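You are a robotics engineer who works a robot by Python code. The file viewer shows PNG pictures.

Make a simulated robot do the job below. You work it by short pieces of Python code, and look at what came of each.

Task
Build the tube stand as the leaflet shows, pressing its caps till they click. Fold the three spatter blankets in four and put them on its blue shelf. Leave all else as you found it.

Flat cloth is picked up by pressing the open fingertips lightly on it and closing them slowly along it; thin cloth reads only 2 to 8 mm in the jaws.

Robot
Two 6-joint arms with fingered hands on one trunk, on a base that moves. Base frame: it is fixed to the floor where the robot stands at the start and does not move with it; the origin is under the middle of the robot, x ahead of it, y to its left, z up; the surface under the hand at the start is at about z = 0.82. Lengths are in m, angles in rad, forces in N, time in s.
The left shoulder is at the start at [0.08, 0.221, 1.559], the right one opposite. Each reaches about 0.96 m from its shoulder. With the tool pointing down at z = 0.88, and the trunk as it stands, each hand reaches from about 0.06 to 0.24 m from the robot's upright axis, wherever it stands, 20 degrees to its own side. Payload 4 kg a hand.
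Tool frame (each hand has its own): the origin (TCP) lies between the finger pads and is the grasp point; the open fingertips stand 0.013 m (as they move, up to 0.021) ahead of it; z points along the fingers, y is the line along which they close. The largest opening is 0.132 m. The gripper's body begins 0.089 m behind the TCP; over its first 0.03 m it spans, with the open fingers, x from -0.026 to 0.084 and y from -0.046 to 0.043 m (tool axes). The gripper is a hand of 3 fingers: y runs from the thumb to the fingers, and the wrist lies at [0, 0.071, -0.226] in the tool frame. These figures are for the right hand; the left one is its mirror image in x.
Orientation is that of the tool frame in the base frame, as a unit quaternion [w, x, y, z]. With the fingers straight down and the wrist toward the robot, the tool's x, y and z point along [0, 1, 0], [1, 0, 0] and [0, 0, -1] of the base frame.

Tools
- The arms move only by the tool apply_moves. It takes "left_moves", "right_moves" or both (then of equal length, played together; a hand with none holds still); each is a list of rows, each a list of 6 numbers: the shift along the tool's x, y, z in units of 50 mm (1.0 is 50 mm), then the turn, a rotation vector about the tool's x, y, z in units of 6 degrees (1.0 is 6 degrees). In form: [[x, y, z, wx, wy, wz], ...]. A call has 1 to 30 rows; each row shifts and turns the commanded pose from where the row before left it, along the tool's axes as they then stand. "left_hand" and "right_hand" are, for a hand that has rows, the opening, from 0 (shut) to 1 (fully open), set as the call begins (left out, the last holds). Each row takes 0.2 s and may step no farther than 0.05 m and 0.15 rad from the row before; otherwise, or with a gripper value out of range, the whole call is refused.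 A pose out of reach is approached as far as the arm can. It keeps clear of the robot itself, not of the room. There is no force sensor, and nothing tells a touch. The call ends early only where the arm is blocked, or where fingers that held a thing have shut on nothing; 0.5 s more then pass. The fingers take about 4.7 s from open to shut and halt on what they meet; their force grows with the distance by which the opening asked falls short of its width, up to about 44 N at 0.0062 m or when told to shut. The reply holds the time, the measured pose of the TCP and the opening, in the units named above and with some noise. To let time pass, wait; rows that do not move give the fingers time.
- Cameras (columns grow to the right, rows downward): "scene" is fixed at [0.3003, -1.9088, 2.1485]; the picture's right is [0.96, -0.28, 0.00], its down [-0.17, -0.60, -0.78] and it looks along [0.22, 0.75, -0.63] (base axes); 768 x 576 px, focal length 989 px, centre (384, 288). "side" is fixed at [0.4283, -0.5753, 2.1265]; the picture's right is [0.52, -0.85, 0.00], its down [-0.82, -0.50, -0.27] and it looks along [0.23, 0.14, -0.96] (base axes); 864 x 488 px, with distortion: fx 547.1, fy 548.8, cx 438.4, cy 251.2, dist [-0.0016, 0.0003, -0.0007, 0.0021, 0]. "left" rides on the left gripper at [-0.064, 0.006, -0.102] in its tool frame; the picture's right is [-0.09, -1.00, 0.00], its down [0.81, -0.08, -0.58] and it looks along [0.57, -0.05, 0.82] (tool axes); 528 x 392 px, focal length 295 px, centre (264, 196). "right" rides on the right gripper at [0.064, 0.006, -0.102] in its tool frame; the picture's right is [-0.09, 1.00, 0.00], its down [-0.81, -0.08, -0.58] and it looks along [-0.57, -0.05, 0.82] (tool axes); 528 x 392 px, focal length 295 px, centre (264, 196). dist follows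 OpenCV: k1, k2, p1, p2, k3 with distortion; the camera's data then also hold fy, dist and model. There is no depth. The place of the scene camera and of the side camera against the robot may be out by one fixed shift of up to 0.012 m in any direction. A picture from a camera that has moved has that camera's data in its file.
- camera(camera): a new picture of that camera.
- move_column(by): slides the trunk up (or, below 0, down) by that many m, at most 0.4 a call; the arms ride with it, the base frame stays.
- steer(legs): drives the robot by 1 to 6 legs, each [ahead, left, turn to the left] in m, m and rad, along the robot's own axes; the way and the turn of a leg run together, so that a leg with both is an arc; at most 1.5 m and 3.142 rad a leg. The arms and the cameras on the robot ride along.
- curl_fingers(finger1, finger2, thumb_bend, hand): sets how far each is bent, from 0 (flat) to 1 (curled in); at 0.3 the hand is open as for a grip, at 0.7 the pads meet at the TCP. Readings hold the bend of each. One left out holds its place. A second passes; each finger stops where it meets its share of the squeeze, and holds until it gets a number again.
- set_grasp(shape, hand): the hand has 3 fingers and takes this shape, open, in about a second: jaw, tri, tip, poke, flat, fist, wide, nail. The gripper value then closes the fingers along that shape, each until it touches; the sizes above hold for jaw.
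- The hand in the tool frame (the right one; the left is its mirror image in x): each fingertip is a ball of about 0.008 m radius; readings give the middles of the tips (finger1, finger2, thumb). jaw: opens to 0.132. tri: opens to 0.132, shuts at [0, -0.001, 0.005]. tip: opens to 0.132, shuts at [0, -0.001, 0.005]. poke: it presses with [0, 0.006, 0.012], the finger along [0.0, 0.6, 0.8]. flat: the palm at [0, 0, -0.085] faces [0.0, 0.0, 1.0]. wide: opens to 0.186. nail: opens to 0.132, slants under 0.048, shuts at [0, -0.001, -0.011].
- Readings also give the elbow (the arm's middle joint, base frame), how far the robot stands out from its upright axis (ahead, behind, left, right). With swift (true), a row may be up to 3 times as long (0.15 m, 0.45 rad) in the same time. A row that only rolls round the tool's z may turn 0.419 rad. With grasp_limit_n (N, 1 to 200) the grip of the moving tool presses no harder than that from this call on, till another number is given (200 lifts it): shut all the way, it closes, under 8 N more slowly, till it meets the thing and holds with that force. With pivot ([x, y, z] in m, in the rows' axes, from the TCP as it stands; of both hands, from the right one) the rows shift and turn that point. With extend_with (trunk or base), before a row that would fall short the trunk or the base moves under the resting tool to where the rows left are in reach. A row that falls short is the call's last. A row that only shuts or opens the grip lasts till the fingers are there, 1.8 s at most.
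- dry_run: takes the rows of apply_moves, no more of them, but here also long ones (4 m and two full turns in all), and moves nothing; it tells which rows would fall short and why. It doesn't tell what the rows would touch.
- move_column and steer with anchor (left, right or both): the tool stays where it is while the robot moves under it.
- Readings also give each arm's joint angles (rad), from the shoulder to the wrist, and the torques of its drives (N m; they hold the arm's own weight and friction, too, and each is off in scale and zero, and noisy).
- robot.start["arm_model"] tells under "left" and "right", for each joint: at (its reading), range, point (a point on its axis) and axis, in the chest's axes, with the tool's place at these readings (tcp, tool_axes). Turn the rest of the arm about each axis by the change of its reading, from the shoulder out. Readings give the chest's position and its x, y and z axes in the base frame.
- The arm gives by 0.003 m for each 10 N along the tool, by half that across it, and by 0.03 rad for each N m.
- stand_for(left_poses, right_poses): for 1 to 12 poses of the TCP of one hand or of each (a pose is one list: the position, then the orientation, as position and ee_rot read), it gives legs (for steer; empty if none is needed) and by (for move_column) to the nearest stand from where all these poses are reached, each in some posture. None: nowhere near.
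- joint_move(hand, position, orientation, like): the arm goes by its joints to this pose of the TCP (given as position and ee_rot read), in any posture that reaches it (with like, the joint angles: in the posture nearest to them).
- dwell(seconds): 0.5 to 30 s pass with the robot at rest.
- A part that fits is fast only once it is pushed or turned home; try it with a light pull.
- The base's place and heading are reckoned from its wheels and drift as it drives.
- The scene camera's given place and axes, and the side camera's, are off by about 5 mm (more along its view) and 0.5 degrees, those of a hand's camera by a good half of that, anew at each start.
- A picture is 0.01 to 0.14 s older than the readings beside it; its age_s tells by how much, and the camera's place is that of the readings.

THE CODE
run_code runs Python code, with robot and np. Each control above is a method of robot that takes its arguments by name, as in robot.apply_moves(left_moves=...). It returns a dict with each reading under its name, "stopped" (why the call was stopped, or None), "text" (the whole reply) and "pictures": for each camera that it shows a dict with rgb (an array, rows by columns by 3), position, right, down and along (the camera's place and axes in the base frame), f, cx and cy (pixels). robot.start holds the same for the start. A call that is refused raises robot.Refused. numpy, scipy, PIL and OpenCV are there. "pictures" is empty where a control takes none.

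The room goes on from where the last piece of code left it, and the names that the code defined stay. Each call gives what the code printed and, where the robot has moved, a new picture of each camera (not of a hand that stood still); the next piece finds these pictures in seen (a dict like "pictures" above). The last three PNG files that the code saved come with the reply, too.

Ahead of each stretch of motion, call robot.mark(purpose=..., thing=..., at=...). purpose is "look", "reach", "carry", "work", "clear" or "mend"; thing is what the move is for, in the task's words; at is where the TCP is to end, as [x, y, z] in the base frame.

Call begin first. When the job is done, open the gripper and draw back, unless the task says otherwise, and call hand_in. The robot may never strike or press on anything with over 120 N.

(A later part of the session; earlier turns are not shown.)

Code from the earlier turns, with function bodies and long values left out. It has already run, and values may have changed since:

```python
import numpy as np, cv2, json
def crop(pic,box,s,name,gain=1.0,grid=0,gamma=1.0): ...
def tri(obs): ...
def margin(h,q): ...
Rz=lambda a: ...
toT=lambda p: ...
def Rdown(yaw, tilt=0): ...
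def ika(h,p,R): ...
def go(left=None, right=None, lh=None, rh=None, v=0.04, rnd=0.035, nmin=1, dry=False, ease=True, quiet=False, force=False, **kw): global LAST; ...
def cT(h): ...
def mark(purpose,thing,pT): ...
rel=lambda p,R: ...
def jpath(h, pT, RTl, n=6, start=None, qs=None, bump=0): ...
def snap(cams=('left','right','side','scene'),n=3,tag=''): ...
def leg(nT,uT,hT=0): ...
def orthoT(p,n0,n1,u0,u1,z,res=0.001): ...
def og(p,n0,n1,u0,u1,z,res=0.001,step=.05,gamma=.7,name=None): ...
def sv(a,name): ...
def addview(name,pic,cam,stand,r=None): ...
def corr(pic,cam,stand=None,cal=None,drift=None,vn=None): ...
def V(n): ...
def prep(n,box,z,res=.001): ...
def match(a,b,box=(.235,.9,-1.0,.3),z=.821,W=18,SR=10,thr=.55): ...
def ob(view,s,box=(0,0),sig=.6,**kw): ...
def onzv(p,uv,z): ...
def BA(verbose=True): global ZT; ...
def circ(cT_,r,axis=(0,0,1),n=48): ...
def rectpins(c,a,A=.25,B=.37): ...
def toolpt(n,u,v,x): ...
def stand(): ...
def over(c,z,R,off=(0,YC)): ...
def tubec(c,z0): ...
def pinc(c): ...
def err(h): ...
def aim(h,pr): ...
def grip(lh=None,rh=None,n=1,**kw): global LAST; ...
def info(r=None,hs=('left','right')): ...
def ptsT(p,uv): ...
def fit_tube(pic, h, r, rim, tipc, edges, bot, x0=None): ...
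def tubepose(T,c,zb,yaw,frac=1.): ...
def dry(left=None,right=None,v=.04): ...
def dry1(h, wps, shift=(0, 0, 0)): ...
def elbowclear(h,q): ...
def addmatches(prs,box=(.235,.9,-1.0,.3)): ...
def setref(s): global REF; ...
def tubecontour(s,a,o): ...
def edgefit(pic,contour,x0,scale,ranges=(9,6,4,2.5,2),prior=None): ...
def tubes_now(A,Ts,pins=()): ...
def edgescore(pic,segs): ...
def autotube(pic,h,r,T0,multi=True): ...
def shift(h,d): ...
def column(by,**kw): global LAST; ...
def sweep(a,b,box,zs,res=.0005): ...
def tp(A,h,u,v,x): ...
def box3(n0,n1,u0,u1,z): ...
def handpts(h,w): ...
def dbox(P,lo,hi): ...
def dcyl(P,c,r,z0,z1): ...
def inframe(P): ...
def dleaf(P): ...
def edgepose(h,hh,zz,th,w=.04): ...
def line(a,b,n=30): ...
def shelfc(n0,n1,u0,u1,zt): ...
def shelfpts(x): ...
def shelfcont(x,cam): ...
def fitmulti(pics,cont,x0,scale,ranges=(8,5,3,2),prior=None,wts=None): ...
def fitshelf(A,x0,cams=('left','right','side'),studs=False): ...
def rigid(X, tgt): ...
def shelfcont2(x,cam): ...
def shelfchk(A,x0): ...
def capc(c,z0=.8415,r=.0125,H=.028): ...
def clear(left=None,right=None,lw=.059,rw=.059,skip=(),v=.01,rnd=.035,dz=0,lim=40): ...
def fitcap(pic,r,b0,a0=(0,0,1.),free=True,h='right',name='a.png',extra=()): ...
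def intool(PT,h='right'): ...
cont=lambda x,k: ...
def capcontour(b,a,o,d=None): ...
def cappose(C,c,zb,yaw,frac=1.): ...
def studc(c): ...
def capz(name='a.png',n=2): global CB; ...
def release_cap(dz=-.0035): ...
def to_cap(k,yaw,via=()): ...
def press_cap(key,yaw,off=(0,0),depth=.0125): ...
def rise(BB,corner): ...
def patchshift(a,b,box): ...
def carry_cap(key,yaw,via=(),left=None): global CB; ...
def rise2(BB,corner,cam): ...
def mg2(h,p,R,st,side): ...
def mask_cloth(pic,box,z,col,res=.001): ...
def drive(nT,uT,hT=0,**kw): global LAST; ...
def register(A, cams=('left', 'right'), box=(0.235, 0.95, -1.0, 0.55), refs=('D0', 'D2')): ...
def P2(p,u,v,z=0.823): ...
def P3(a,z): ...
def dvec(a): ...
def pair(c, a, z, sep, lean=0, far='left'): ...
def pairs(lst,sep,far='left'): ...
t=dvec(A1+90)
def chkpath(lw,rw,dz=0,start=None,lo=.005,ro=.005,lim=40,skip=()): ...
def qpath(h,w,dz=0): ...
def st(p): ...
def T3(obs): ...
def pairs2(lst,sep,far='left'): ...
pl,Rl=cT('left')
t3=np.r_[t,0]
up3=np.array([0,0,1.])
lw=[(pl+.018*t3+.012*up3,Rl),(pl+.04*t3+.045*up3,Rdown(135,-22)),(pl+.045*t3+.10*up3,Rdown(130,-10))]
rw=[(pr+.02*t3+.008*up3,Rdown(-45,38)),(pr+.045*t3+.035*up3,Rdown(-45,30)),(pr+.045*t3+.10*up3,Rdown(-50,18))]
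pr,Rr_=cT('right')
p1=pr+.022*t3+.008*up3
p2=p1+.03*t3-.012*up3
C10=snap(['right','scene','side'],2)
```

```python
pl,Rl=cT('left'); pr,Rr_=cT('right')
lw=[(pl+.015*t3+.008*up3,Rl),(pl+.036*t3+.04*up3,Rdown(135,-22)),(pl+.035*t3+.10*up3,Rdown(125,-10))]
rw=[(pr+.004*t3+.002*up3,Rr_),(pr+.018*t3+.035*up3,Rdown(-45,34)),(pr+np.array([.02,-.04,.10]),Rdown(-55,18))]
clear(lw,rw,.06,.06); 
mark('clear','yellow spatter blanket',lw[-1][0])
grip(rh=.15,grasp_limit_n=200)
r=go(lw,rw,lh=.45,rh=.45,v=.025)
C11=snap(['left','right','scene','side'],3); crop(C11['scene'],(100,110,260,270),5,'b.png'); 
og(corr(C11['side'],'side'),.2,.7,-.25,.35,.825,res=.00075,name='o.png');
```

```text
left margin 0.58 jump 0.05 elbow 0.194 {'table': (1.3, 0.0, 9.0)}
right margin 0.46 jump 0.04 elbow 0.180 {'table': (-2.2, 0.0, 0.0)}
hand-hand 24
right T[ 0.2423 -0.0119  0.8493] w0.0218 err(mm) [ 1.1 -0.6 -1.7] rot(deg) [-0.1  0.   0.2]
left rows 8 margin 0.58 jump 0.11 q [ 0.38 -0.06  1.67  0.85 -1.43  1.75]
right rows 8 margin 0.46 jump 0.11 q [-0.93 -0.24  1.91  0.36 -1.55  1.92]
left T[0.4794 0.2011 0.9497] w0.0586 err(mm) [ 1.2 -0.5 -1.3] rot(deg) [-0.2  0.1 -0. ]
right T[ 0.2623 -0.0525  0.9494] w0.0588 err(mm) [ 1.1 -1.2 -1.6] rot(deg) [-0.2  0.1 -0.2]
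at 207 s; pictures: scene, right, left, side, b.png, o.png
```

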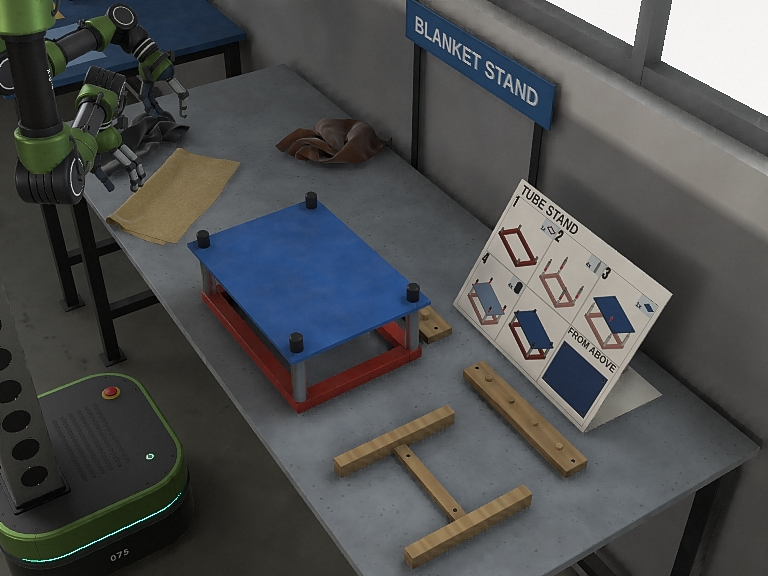

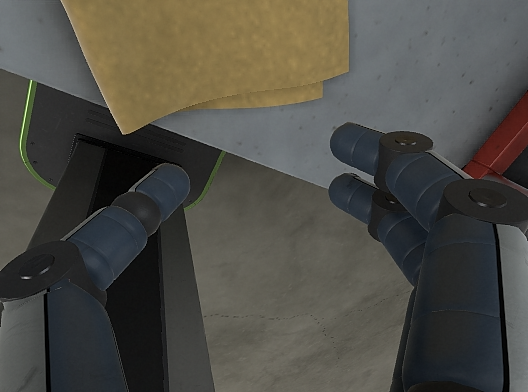

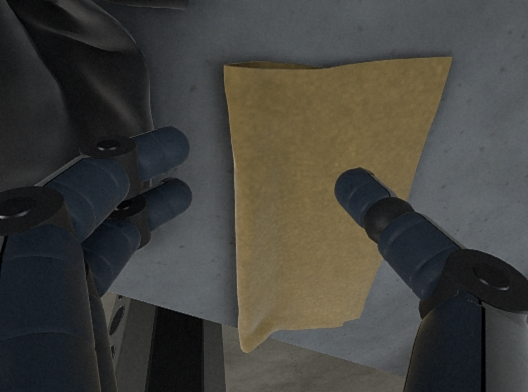

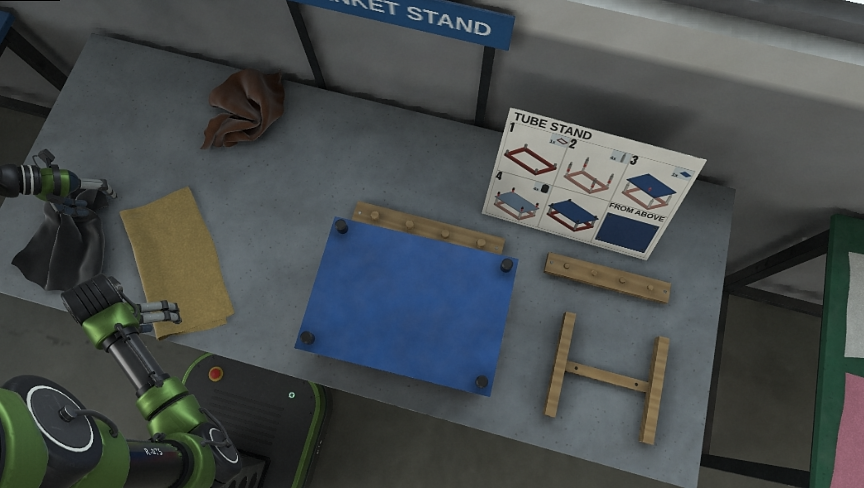

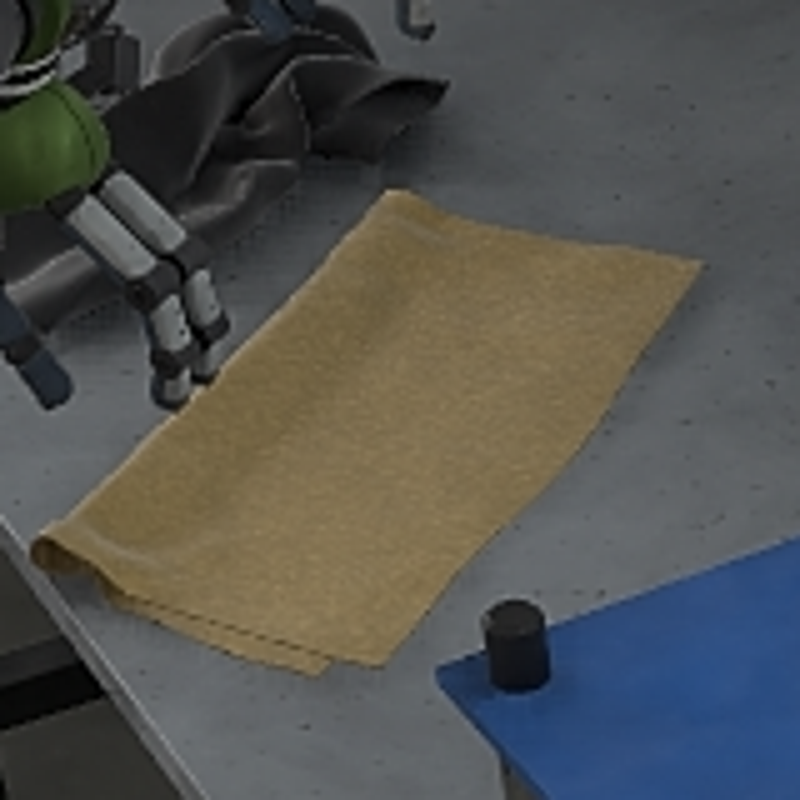

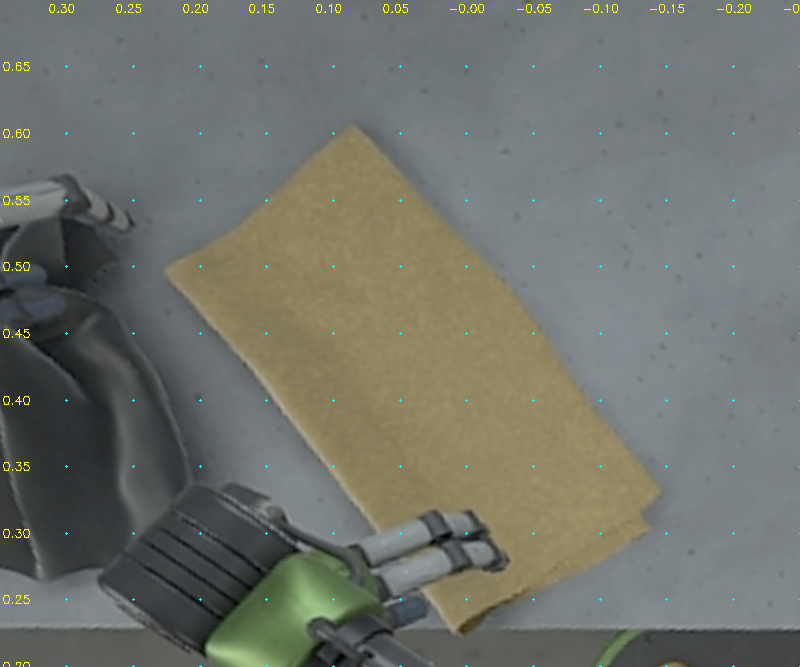

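```python
L=corr(C11['left'],'left'); Rr=corr(C11['right'],'right'); S=corr(C11['side'],'side'); Sc=corr(C11['scene'],'scene')
def T3(obs):
    X,e=tri(obs); return toT(X).round(4),(e*1000).round(1)
print('spine far',T3([(L,224,66),(S,120,213),(Sc,100+392/5,110+190/5)]))
print('spine near',T3([(L,246,351),(Rr,124,134),(S,157,338),(Sc,100+32/5,110+548/5)]))
print('top far',T3([(L,452,57),(S,189,187),(Sc,100+701/5,110+262/5)]))
print('top near',T3([(Rr,349,71),(S,233,314),(Sc,100+383/5,110+664/5)]))
print('low near',T3([(Rr,323,97),(S,226,323),(Sc,100+320/5,110+675/5)]))
og(L,.2,.7,-.25,.35,.825,res=.00075,name='o.png');
```

```text
spine far (array([0.4931, 0.2179, 0.8373]), array([2.2, 1.7, 2.8]))
spine near (array([ 0.2252, -0.0053,  0.8499]), array([2.6, 2.3, 3.5, 3.2]))
top far (array([0.6045, 0.0831, 0.8274]), array([0.9, 1.9, 1.8]))
top near (array([ 0.3295, -0.1458,  0.8267]), array([1. , 1.7, 2.4]))
low near (array([ 0.3034, -0.137 ,  0.8258]), array([1.8, 1.2, 1.8]))
at 207 s; pictures: o.png
```

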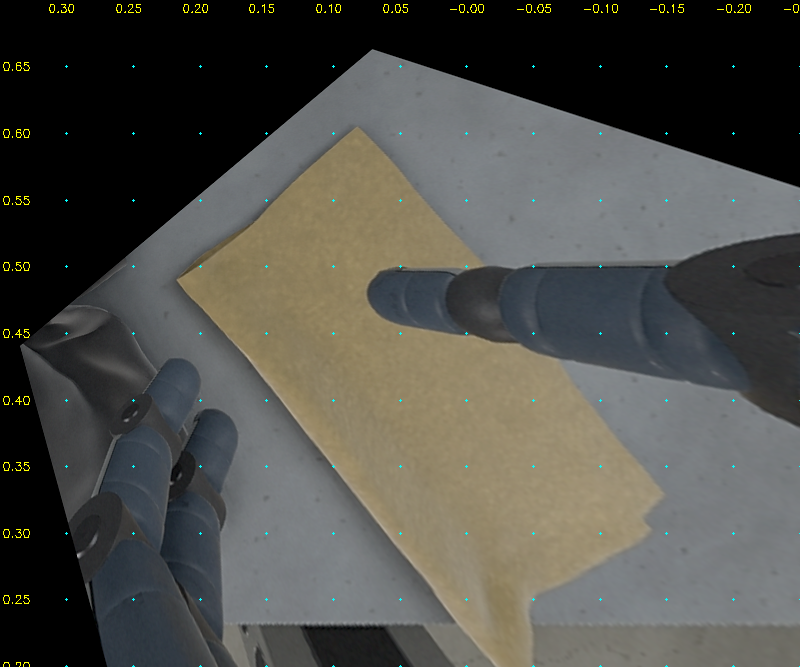

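```python
A2=-50.2; d2=dvec(A2); t2=dvec(A2+90)
SM=np.array([.359,.106])+.010*t2
sep2=.136; c2=SM+d2*(.019+sep2/2); print(c2,c2-d2*sep2/2,c2+d2*sep2/2)
def mpair(c,a,z,lean,st,sep=sep2,far='right'):
    (pl,Rl),(pr,Rr)=pair(c,a,z,sep,lean,far); out=[]
    for h,p,R in(('left',pl,Rl),('right',pr,Rr)):
        Rc=Rz(st[2]); s=ika(h,Rc.T@(np.array(p)-[st[0],st[1],st[3]])-[.0056,0,0],Rc.T@R)
        s=[q for q in s if q[4]<0 and abs(q[0])<1.9]
        out.append('%s m%.2f ec%.2f %s'%(h[0],margin(h,s[0]),elbowclear(h,s[0]),np.round(s[0],1)) if s else h[0]+' none')
    return ' | '.join(out)
st0=stand(); print(st0)
for st_ in [st0,(0.0,.04,0,1.56),(0,.04,-.2,1.56)]:
    print('stand',np.round(st_,2))
    for z in(.835,.93,1.0): print('  ',z,mpair(c2,A2,z,0,st_))
    for z in(1.0,1.16): print('  a0',z,mpair((.44,st_[1]),0,z,0,st_))
for st_ in [(0,-.5,0,1.585),(0,-.6,0,1.585),(-.08,-.55,0,1.585),(-.08,-.45,0,1.585)]:
    print('stand',st_)
    for u,z,l in [(-.42,1.15,0),(-.42,1.13,-20),(-.55,1.10,-25),(-.69,.995,-30)]: print('  ',u,z,l,mpair((.44,u),0,z,l,st_))
```

```text
[0.4224 0.0456] [0.3788 0.0978] [ 0.4659 -0.0067]
(np.float64(0.00806330735217295), np.float64(-0.06434961596267993), np.float64(0.00851133192492426), np.float64(1.5619))
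stand [ 0.01 -0.06  0.01  1.56]
   0.835 l m0.17 ec0.21 [-0.  -0.   1.3  0.5 -1.8  0.7] | r m-0.02 ec0.22 [-0.6  0.1  1.2  0.1 -0.6  3. ]
   0.93 l m-0.08 ec0.19 [-0.  -0.1  1.7  0.5 -2.1  0.9] | r m-0.05 ec0.21 [-0.6  0.   1.5  0.1 -0.9  3.1]
   1.0 l m-0.25 ec0.20 [-0.  -0.1  1.9  0.6 -2.3  1. ] | r m-0.07 ec0.21 [-0.6  0.   1.7  0.1 -1.1  3.1]
  a0 1.0 l m0.56 ec0.19 [-0.5 -0.2  1.9  0.6 -1.4  2.1] | r m0.51 ec0.26 [-0.3  0.2  1.6  0.7 -1.5  2. ]
  a0 1.16 l m0.15 ec0.21 [-0.5  0.   2.3  0.6 -1.9  2.4] | r m0.16 ec0.29 [-0.3  0.3  1.9  0.7 -1.9  2.2]
stand [0.   0.04 0.   1.56]
   0.835 l m0.31 ec0.22 [-0.3  0.   1.3  0.6 -1.7  1. ] | r m0.38 ec0.21 [-0.4 -0.   1.3  0.3 -0.7  2.6]
   0.93 l m0.07 ec0.21 [-0.3 -0.   1.6  0.6 -1.9  1.1] | r m0.26 ec0.20 [-0.4 -0.1  1.7  0.3 -0.9  2.7]
   1.0 l m-0.09 ec0.21 [-0.3 -0.   1.8  0.7 -2.1  1.3] | r m0.21 ec0.20 [-0.4 -0.1  1.9  0.2 -1.1  2.8]
  a0 1.0 l m0.55 ec0.19 [-0.5 -0.1  1.9  0.6 -1.5  2.1] | r m0.51 ec0.26 [-0.3  0.2  1.6  0.7 -1.5  1.9]
  a0 1.16 l m0.14 ec0.21 [-0.5  0.   2.3  0.6 -1.9  2.4] | r m0.16 ec0.30 [-0.3  0.3  1.9  0.7 -1.8  2.2]
stand [ 0.    0.04 -0.2   1.56]
   0.835 l m0.29 ec0.19 [-0.1 -0.1  1.4  0.6 -1.7  1. ] | r m0.41 ec0.23 [-0.6  0.1  1.2  0.4 -0.6  2.6]
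   0.93 l m0.06 ec0.18 [-0.1 -0.2  1.7  0.6 -1.9  1.1] | r m0.28 ec0.22 [-0.6  0.1  1.5  0.3 -0.9  2.7]
   1.0 l m-0.10 ec0.18 [-0.1 -0.1  1.9  0.7 -2.1  1.3] | r m0.22 ec0.22 [-0.6  0.1  1.7  0.2 -1.1  2.8]
  a0 1.0 l m0.51 ec0.17 [-0.3 -0.3  2.1  0.6 -1.4  2.1] | r m0.54 ec0.28 [-0.5  0.3  1.4  0.7 -1.5  1.9]
  a0 1.16 l m0.14 ec0.19 [-0.3 -0.1  2.4  0.6 -1.9  2.4] | r m0.20 ec0.31 [-0.5  0.4  1.7  0.7 -1.8  2.2]
stand (0, -0.5, 0, 1.585)
   -0.42 1.15 0 l m0.11 ec0.19 [-0.2 -0.1  2.3  0.7 -1.9  2.2] | r m0.34 ec0.30 [-0.5  0.4  1.7  0.6 -1.7  2.2]
   -0.42 1.13 -20 l m0.04 ec0.20 [-0.5 -0.   2.2  0.3 -2.   2.2] | r m0.53 ec0.27 [-0.4  0.2  1.7  1.  -1.5  2.1]
   -0.55 1.1 -25 l m0.18 ec0.22 [-0.8  0.2  1.9  0.2 -1.8  2.4] | r m0.35 ec0.26 [-0.   0.1  1.7  1.1 -1.7  1.8]
   -0.69 0.995 -30 l m0.43 ec0.25 [-1.   0.5  1.1  0.1 -1.4  2.6] | r m0.17 ec0.30 [ 0.3  0.2  1.3  1.2 -1.8  1.4]
stand (0, -0.6, 0, 1.585)
   -0.42 1.15 0 l m-0.08 ec0.19 [ 0.1 -0.1  2.3  0.8 -2.1  1.9] | r m0.49 ec0.31 [-0.7  0.5  1.5  0.5 -1.5  2.3]
   -0.42 1.13 -20 l m-0.05 ec0.19 [-0.2 -0.1  2.3  0.4 -2.1  1.9] | r m0.71 ec0.29 [-0.5  0.3  1.5  0.9 -1.3  2.1]
   -0.55 1.1 -25 l m0.12 ec0.20 [-0.6 -0.   2.1  0.2 -1.9  2.3] | r m0.55 ec0.26 [-0.3  0.2  1.7  1.1 -1.5  1.9]
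   -0.69 0.995 -30 l m0.47 ec0.22 [-0.9  0.2  1.4  0.1 -1.5  2.5] | r m0.37 ec0.27 [ 0.1  0.1  1.3  1.2 -1.6  1.5]
stand (-0.08, -0.55, 0, 1.585)
   -0.42 1.15 0 l m0.02 ec0.25 [-0.1  0.1  2.1  0.8 -2.   2. ] | r m0.48 ec0.36 [-0.5  0.6  1.3  0.6 -1.5  2.2]
   -0.42 1.13 -20 l m-0.00 ec0.24 [-0.3  0.1  2.   0.4 -2.   2. ] | r m0.63 ec0.34 [-0.4  0.5  1.3  1.  -1.4  2. ]
   -0.55 1.1 -25 l m0.17 ec0.25 [-0.6  0.2  1.8  0.2 -1.8  2.2] | r m0.47 ec0.33 [-0.1  0.4  1.4  1.1 -1.5  1.8]
   -0.69 0.995 -30 l m0.60 ec0.29 [-0.8  0.5  1.   0.1 -1.4  2.4] | r m0.34 ec0.37 [ 0.2  0.4  1.   1.2 -1.7  1.3]
stand (-0.08, -0.45, 0, 1.585)
   -0.42 1.15 0 l m0.18 ec0.25 [-0.3  0.1  2.   0.7 -1.8  2.2] | r m0.33 ec0.35 [-0.3  0.5  1.5  0.7 -1.7  2.1]
   -0.42 1.13 -20 l m0.09 ec0.25 [-0.5  0.2  1.9  0.3 -1.9  2.2] | r m0.46 ec0.33 [-0.2  0.4  1.5  1.  -1.5  1.9]
   -0.55 1.1 -25 l m0.27 ec0.27 [-0.8  0.4  1.5  0.2 -1.7  2.4] | r m0.29 ec0.34 [ 0.1  0.4  1.4  1.2 -1.7  1.7]
   -0.69 0.995 -30 l none | r m0.20 ec0.41 [ 0.4  0.5  0.8  1.1 -1.8  1.2]
at 207 s; pictures: none, as the robot has not moved
```

```python
mark('reach','yellow spatter blanket',P3(c2-d2*sep2/2,.84))
drive(0.003,0.035,0)
(pl2,Rl2),(pr2,Rr2)=pair(c2,A2,.89,sep2,0,'right')
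lw=[(np.array([.41,.20,.94]),Rdown(80,-3)),(pl2+[0,0,.01],Rl2),(P3(pl2,.87),Rl2)]
rw=[(np.array([.40,-.01,.94]),Rdown(-100,6)),(pr2+[0,0,.01],Rr2),(P3(pr2,.87),Rr2)]
clear(lw,rw,.07,.07); dry(lw,rw)
```

```text
left T[0.476  0.296  0.9499] w0.0586 err(mm) [0. 0. 0.] rot(deg) [0. 0. 0.]
right T[0.2574 0.0438 0.9496] w0.0588 err(mm) [0. 0. 0.] rot(deg) [0. 0. 0.]
[0.0041 0.0313 0.0005 1.5618]
left margin 0.14 jump 0.03 elbow 0.195 {'table': (35.5, 0.98, 9.0)}
right margin 0.28 jump 0.03 elbow 0.186 {'table': (35.5, 0.98, 9.0)}
hand-hand 6
{'left': (15, np.float64(0.14), np.float64(0.07)), 'right': (15, np.float64(0.28), np.float64(0.13))} every row is in reach
at 209 s; pictures: scene, right, left, side
```

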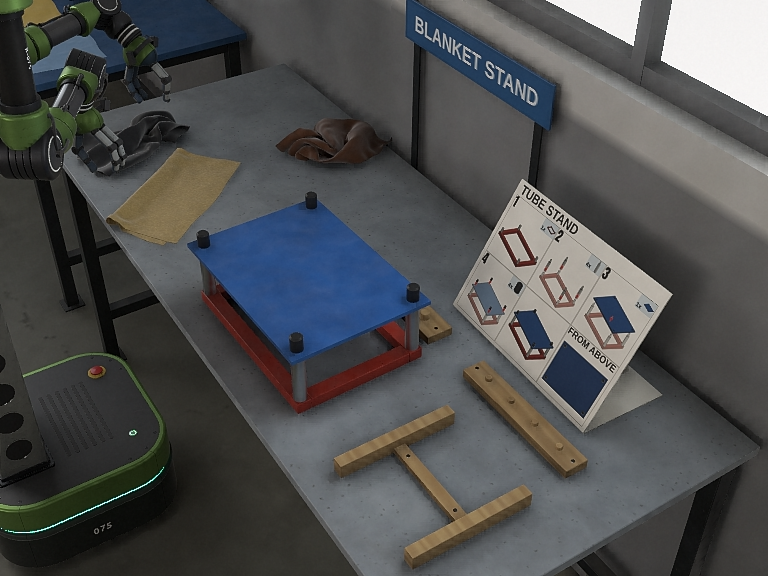

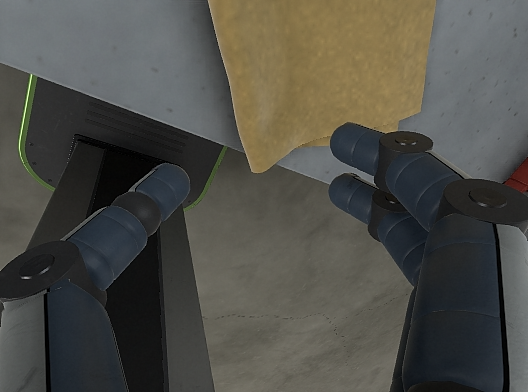

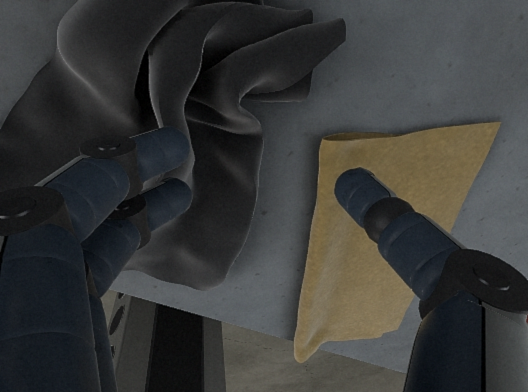

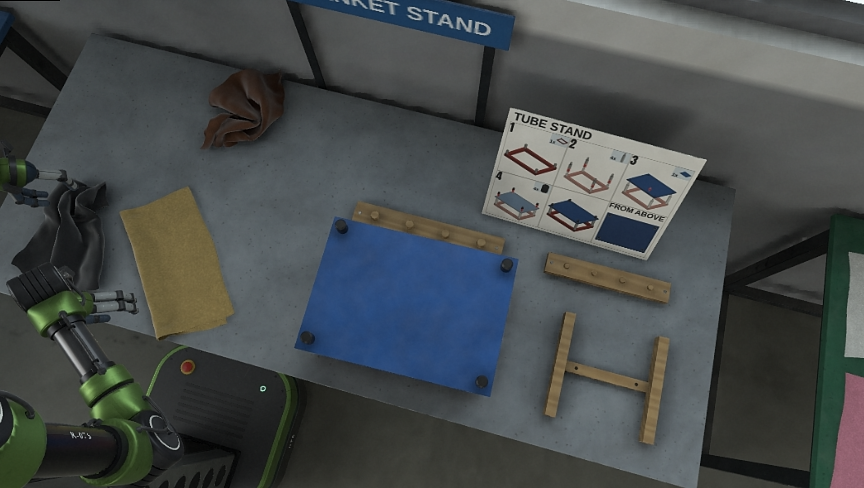

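```python
lw=[(np.array([.40,.22,.94]),Rdown(80,-3)),(pl2-np.r_[d2,0]*.01+[0,0,.01],Rl2),(P3(pl2,.87),Rl2)]
rw=[(np.array([.40,-.02,.94]),Rdown(-100,6)),(pr2+np.r_[d2,0]*.01+[0,0,.01],Rr2),(P3(pr2,.87),Rr2)]
clear(lw,rw,.08,.08)
r=go(lw,rw,lh=.6,rh=.6)
C12=snap(['left','right','side'],3)
L=corr(C12['left'],'left'); Rr=corr(C12['right'],'right')
a=og(L,.2,.65,-.2,.3,.826,res=.001); b=og(Rr,.2,.65,-.2,.3,.826,res=.001)
print(type(a))
sv(np.hstack([np.array(a),np.array(b)]),'o.png')
```

```text
left margin 0.13 jump 0.04 elbow 0.189 {'table': (35.5, 0.98, 9.0)}
right margin 0.3 jump 0.03 elbow 0.185 {'table': (35.5, 0.98, 9.0)}
hand-hand 6
left rows 15 margin 0.13 jump 0.09 q [-0.3   0.    1.41  0.59 -1.8   1.01]
right rows 15 margin 0.3 jump 0.13 q [-0.39 -0.03  1.45  0.28 -0.76  2.71]
left T[0.3783 0.0992 0.87  ] w0.0798 err(mm) [-0.5  1.4  0. ] rot(deg) [0.2 0.  0.1]
right T[ 0.466  -0.0058  0.8705] w0.0790 err(mm) [0.1 0.9 0.5] rot(deg) [-0.1 -0.2 -0. ]
<class 'numpy.ndarray'>
at 213 s; pictures: scene, right, left, side, o.png
```

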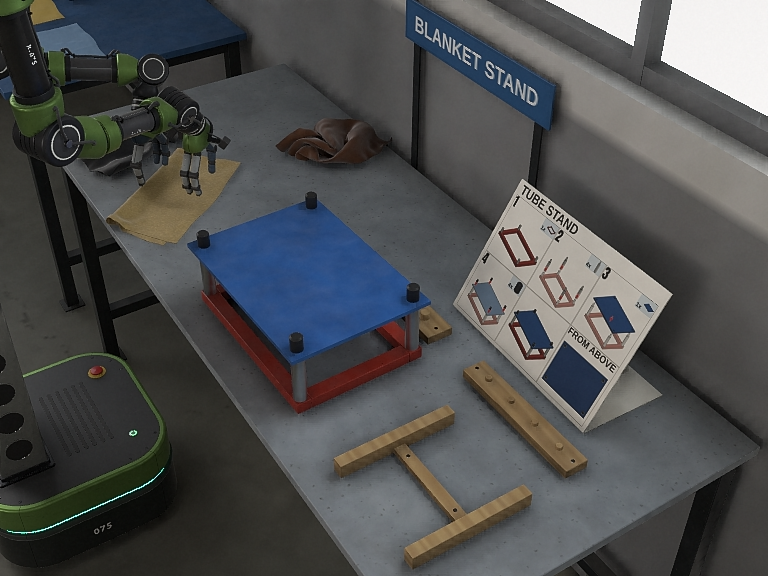

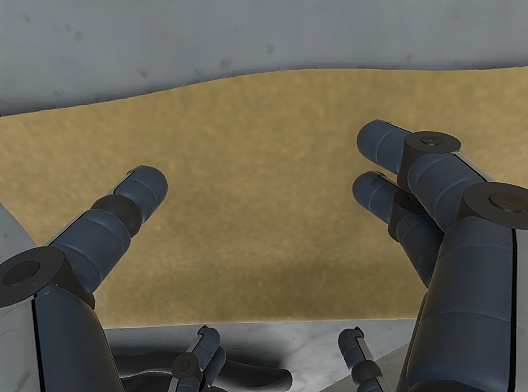

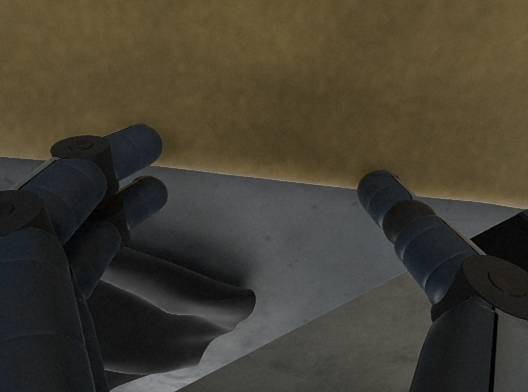

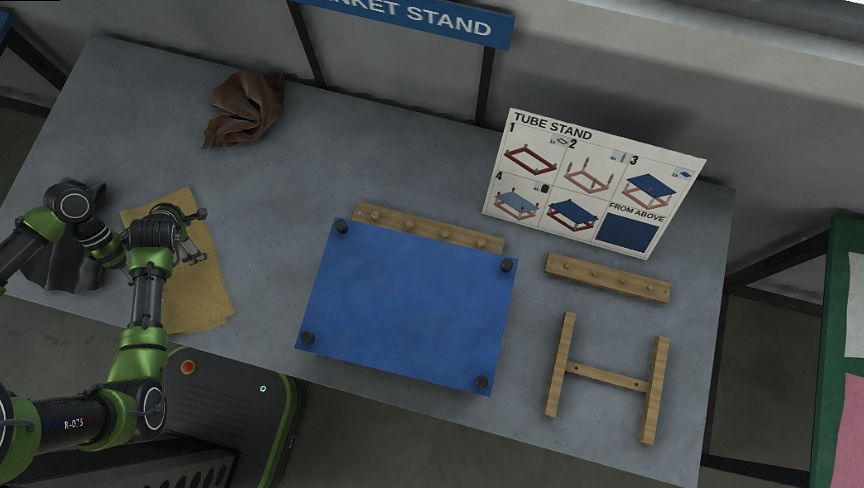

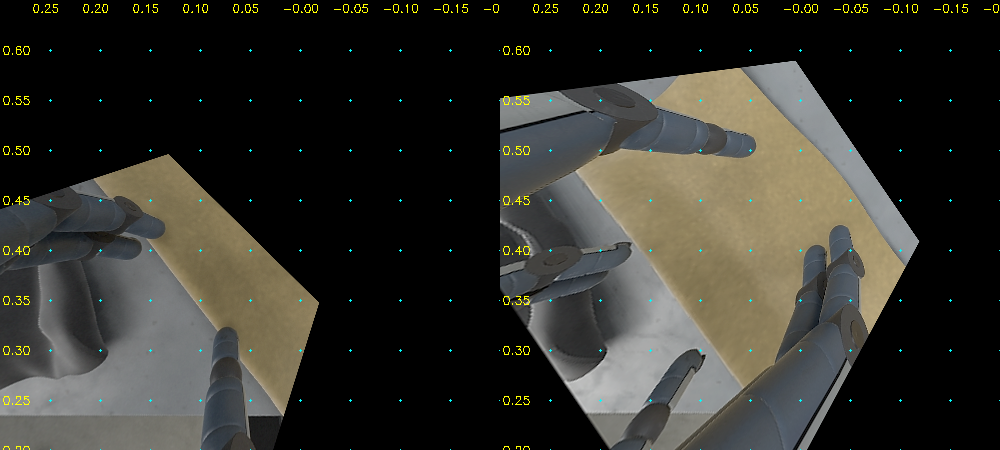

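```python
mark('work','yellow spatter blanket',P3(pl2,.8335))
r=go([(P3(pl2,.8335),Rl2)],[(P3(pr2,.8335),Rr2)],v=.015)
C13=snap(['side'],1)
```

```text
left rows 4 margin 0.23 jump 0.05 q [-0.3   0.03  1.26  0.58 -1.7   0.95]
right rows 4 margin 0.31 jump 0.05 q [-0.39 -0.    1.3   0.32 -0.65  2.65]
left T[0.3785 0.0994 0.8357] w0.0798 err(mm) [-0.3  1.6  2.2] rot(deg) [ 0.3 -0.   0.2]
right T[ 0.4657 -0.0055  0.8361] w0.0790 err(mm) [-0.2  1.2  2.6] rot(deg) [-0.1 -0.2 -0. ]
at 215 s; pictures: scene, right, left, side
```

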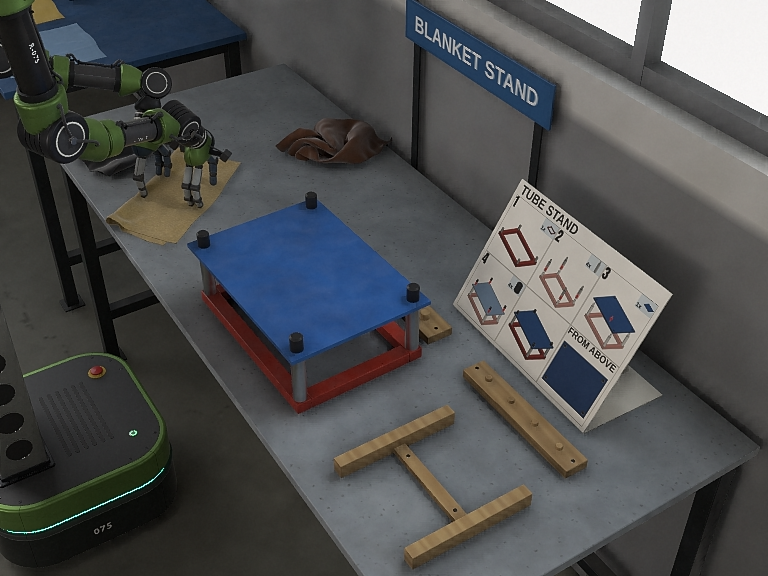

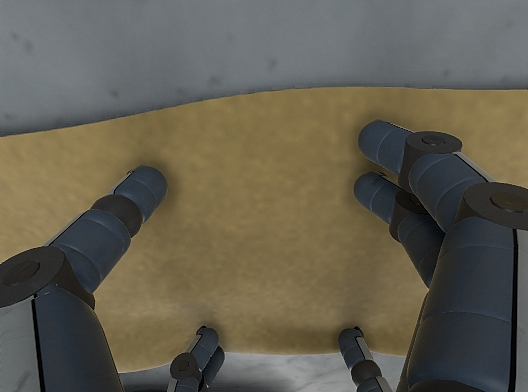

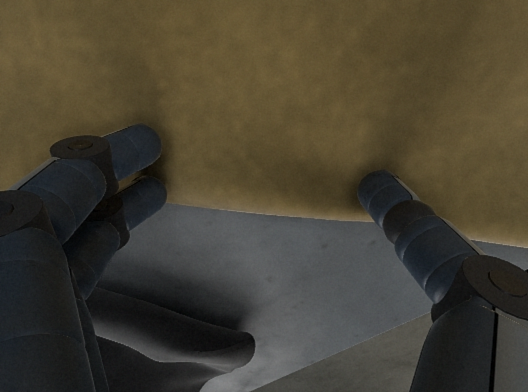

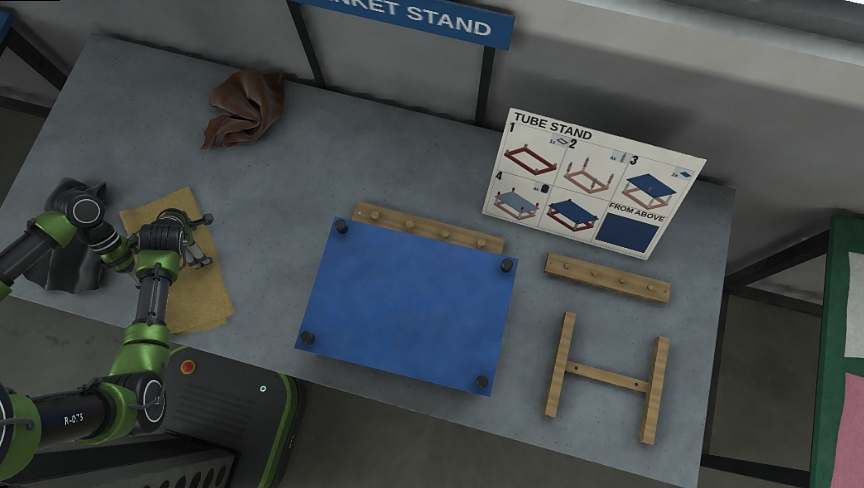

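```python
r=grip(0,0,n=2,grasp_limit_n=200)
C13=snap(['left','right','side','scene'],3); crop(C13['scene'],(100,110,260,270),5,'b.png'); crop(C13['side'],(100,170,270,350),5,'a.png')
```

```text
left T[0.381  0.0987 0.8357] w0.0068 err(mm) [2.2 0.9 2.2] rot(deg) [ 0.1 -0.2  0.2]
right T[ 0.4657 -0.0047  0.8357] w0.0020 err(mm) [-0.2  2.   2.2] rot(deg) [-0.1 -0.2  0.1]
at 220 s; pictures: scene, right, left, side, b.png, a.png
```

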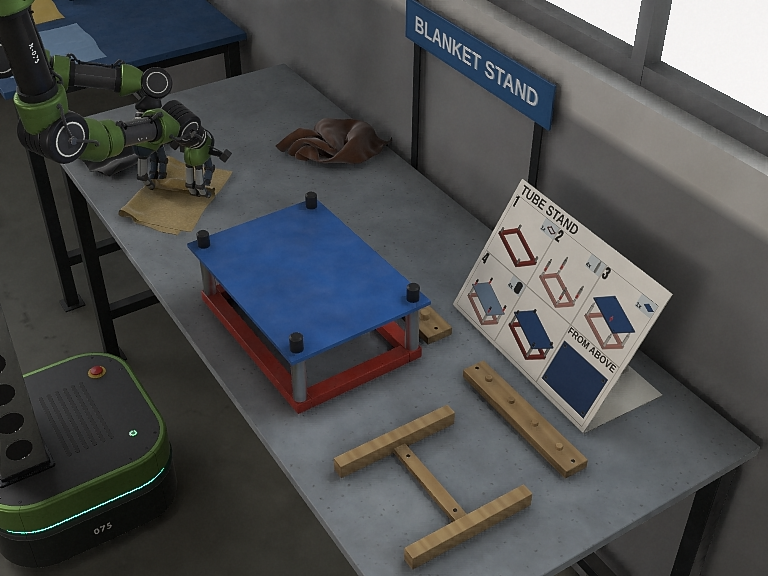

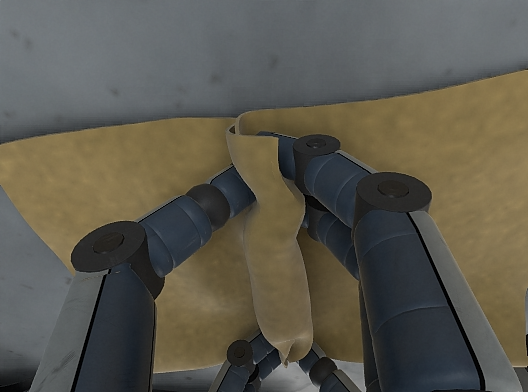

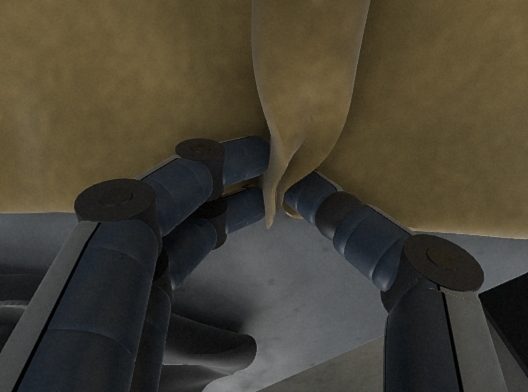

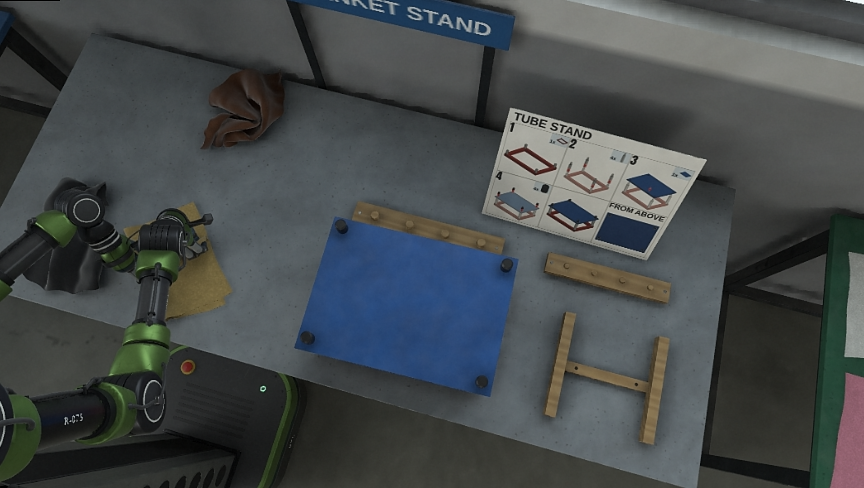

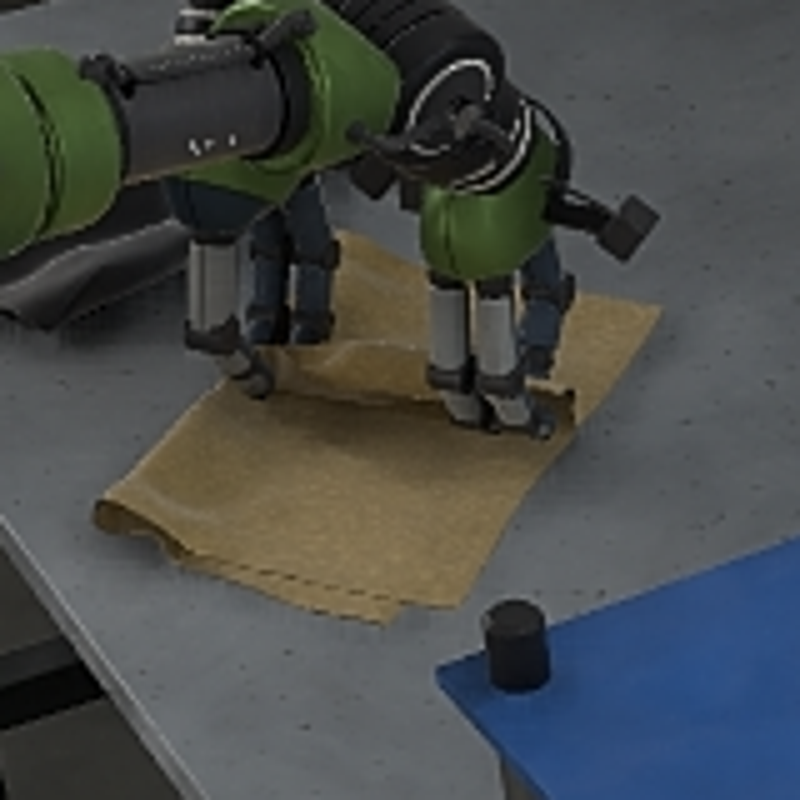

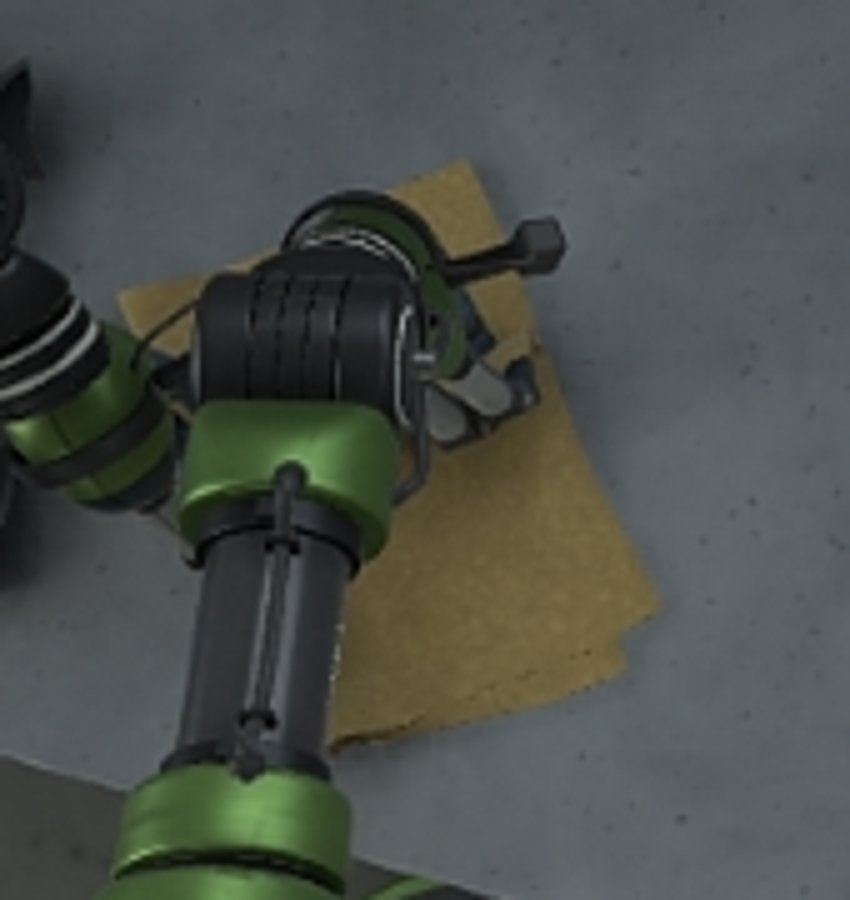

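```python
mark('carry','yellow spatter blanket',(.372,-.40,1.15))
cc=np.array([.44,.06])
upp=[(c2,A2,.90,0),(c2,A2+2,.95,-3),(c2+(cc-c2)*.2,A2+10,1.0,-6),(c2+(cc-c2)*.5,-25,1.05,-6),(c2+(cc-c2)*.8,-10,1.09,-6),(cc,0,1.125,-6)]
lw,rw=pairs(upp,sep2,'right'); clear(lw,rw,.005,.005); qpath('left',lw)
r=go(lw[:3],rw[:3],v=.03)
C14=snap(['left','right','side','scene'],3); crop(C14['scene'],(100,90,260,250),5,'b.png')
```

```text
left margin 0.05 jump 0.04 elbow 0.195 {'table': (3.5, 0.0, 9.0)}
right margin 0.28 jump 0.04 elbow 0.196 {'table': (3.5, 0.0, 9.0)}
hand-hand 4
   left [0.379 0.098 0.9  ] [-0.3  -0.02  1.52  0.6  -1.87  1.07] m 0.13 ec 0.21
   left [0.377 0.096 0.95 ] [-0.33 -0.06  1.72  0.6  -1.94  1.2 ] m 0.06 ec 0.20
   left [0.374 0.092 1.   ] [-0.37 -0.08  1.9   0.61 -1.96  1.43] m 0.05 ec 0.20
   left [0.37  0.082 1.05 ] [-0.4  -0.09  2.05  0.64 -1.92  1.77] m 0.09 ec 0.19
   left [0.37  0.069 1.09 ] [-0.44 -0.07  2.15  0.6  -1.86  2.07] m 0.15 ec 0.20
   left [0.372 0.06  1.125] [-0.47 -0.03  2.22  0.55 -1.86  2.29] m 0.15 ec 0.20
left rows 7 margin 0.05 jump 0.12 q [-0.37 -0.08  1.9   0.61 -1.96  1.43]
right rows 7 margin 0.28 jump 0.11 q [-0.34 -0.06  1.83  0.42 -1.08  2.56]
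left T[0.3748 0.0935 1.001 ] w0.0068 err(mm) [0.8 1.1 1. ] rot(deg) [ 0.1 -0.2 -0. ]
right T[0.4766 0.0065 0.9993] w0.0017 err(mm) [-1.3  1.9 -0.7] rot(deg) [-0.1  0.   0.1]
at 223 s; pictures: scene, right, left, side, b.png
```

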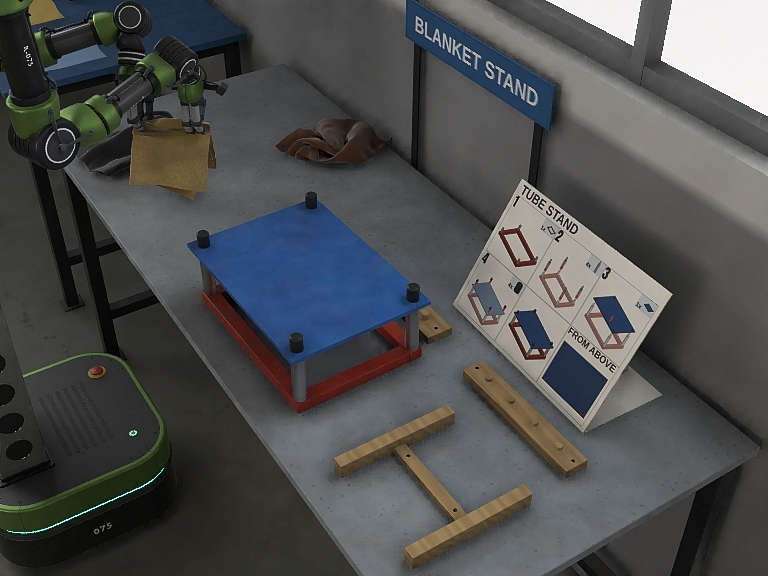

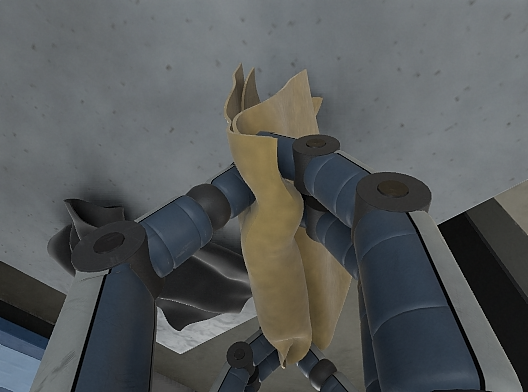

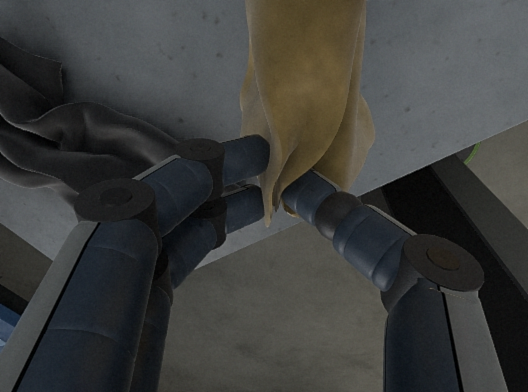

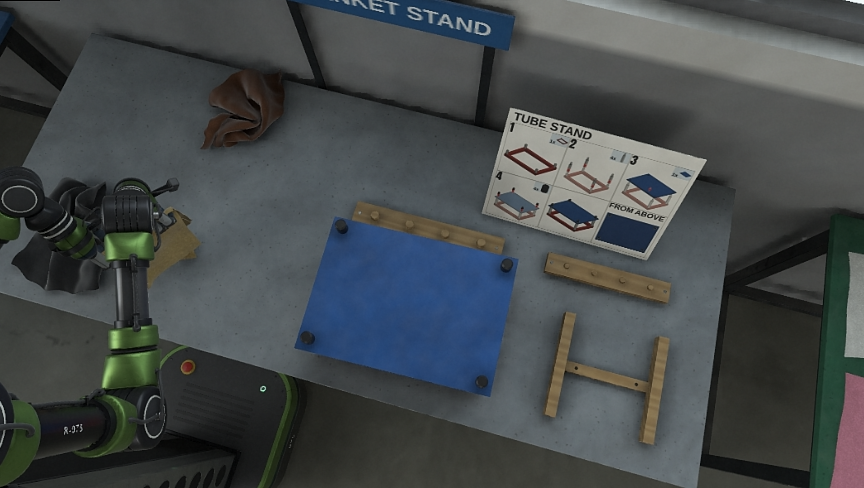

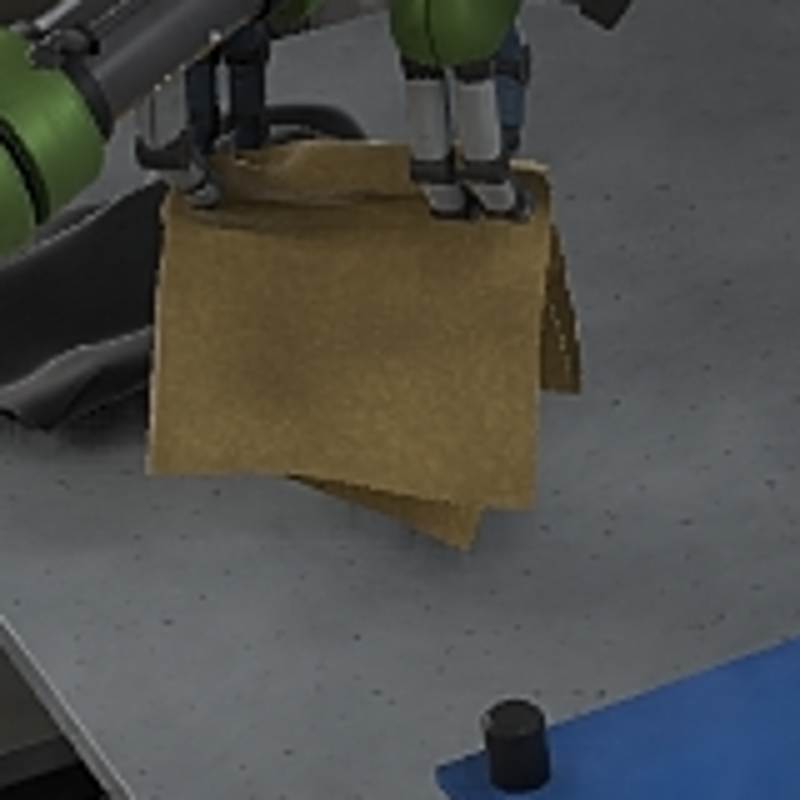

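```python
L=corr(C14['left'],'left'); Rr=corr(C14['right'],'right'); S=corr(C14['side'],'side'); Sc=corr(C14['scene'],'scene')
cm=(cT('left')[0]+cT('right')[0])/2; aa=A2+10
def rel(obs):
    X,e=tri(obs); p=toT(X)-cm; return 'along %.3f fwd %.3f z %.3f'%(p[:2]@dvec(aa),-p[:2]@dvec(aa+90),p[2]),(e*1000).round(1)
print('lead outer',rel([(Rr,307,70),(Sc,100+535/5,90+508/5)]))
print('lead inner',rel([(Rr,323,98),(Sc,100+470/5,90+548/5)]))
print('trail',rel([(Rr,241,64),(Sc,100+581/5,90+393/5)]),rel([(Rr,254,68),(Sc,100+581/5,90+393/5)]))
print('lead spine',rel([(Rr,351,275),(Sc,100+148/5,90+471/5)]))
r=go(lw[3:],rw[3:],v=.035)
```

```text
lead outer ('along 0.073 fwd 0.021 z -0.156', array([0.6, 0.6]))
lead inner ('along 0.044 fwd 0.036 z -0.173', array([0., 0.]))
trail ('along 0.088 fwd -0.025 z -0.120', array([0.2, 0.2])) ('along 0.089 fwd -0.016 z -0.114', array([2.4, 2.4]))
lead spine ('along -0.104 fwd 0.066 z -0.111', array([13., 13.]))
left rows 8 margin 0.05 jump 0.14 q [-0.47 -0.03  2.23  0.55 -1.86  2.29]
right rows 8 margin 0.32 jump 0.1 q [-0.34  0.27  1.8   0.75 -1.69  2.16]
left T[0.3719 0.0616 1.1256] w0.0068 err(mm) [-0.1  1.6  0.6] rot(deg) [ 0.  -0.  -0.1]
right T[0.5063 0.061  1.1248] w0.0017 err(mm) [-1.7  1.  -0.2] rot(deg) [-0.2 -0.  -0.2]
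at 226 s; pictures: scene, right, left, side
```

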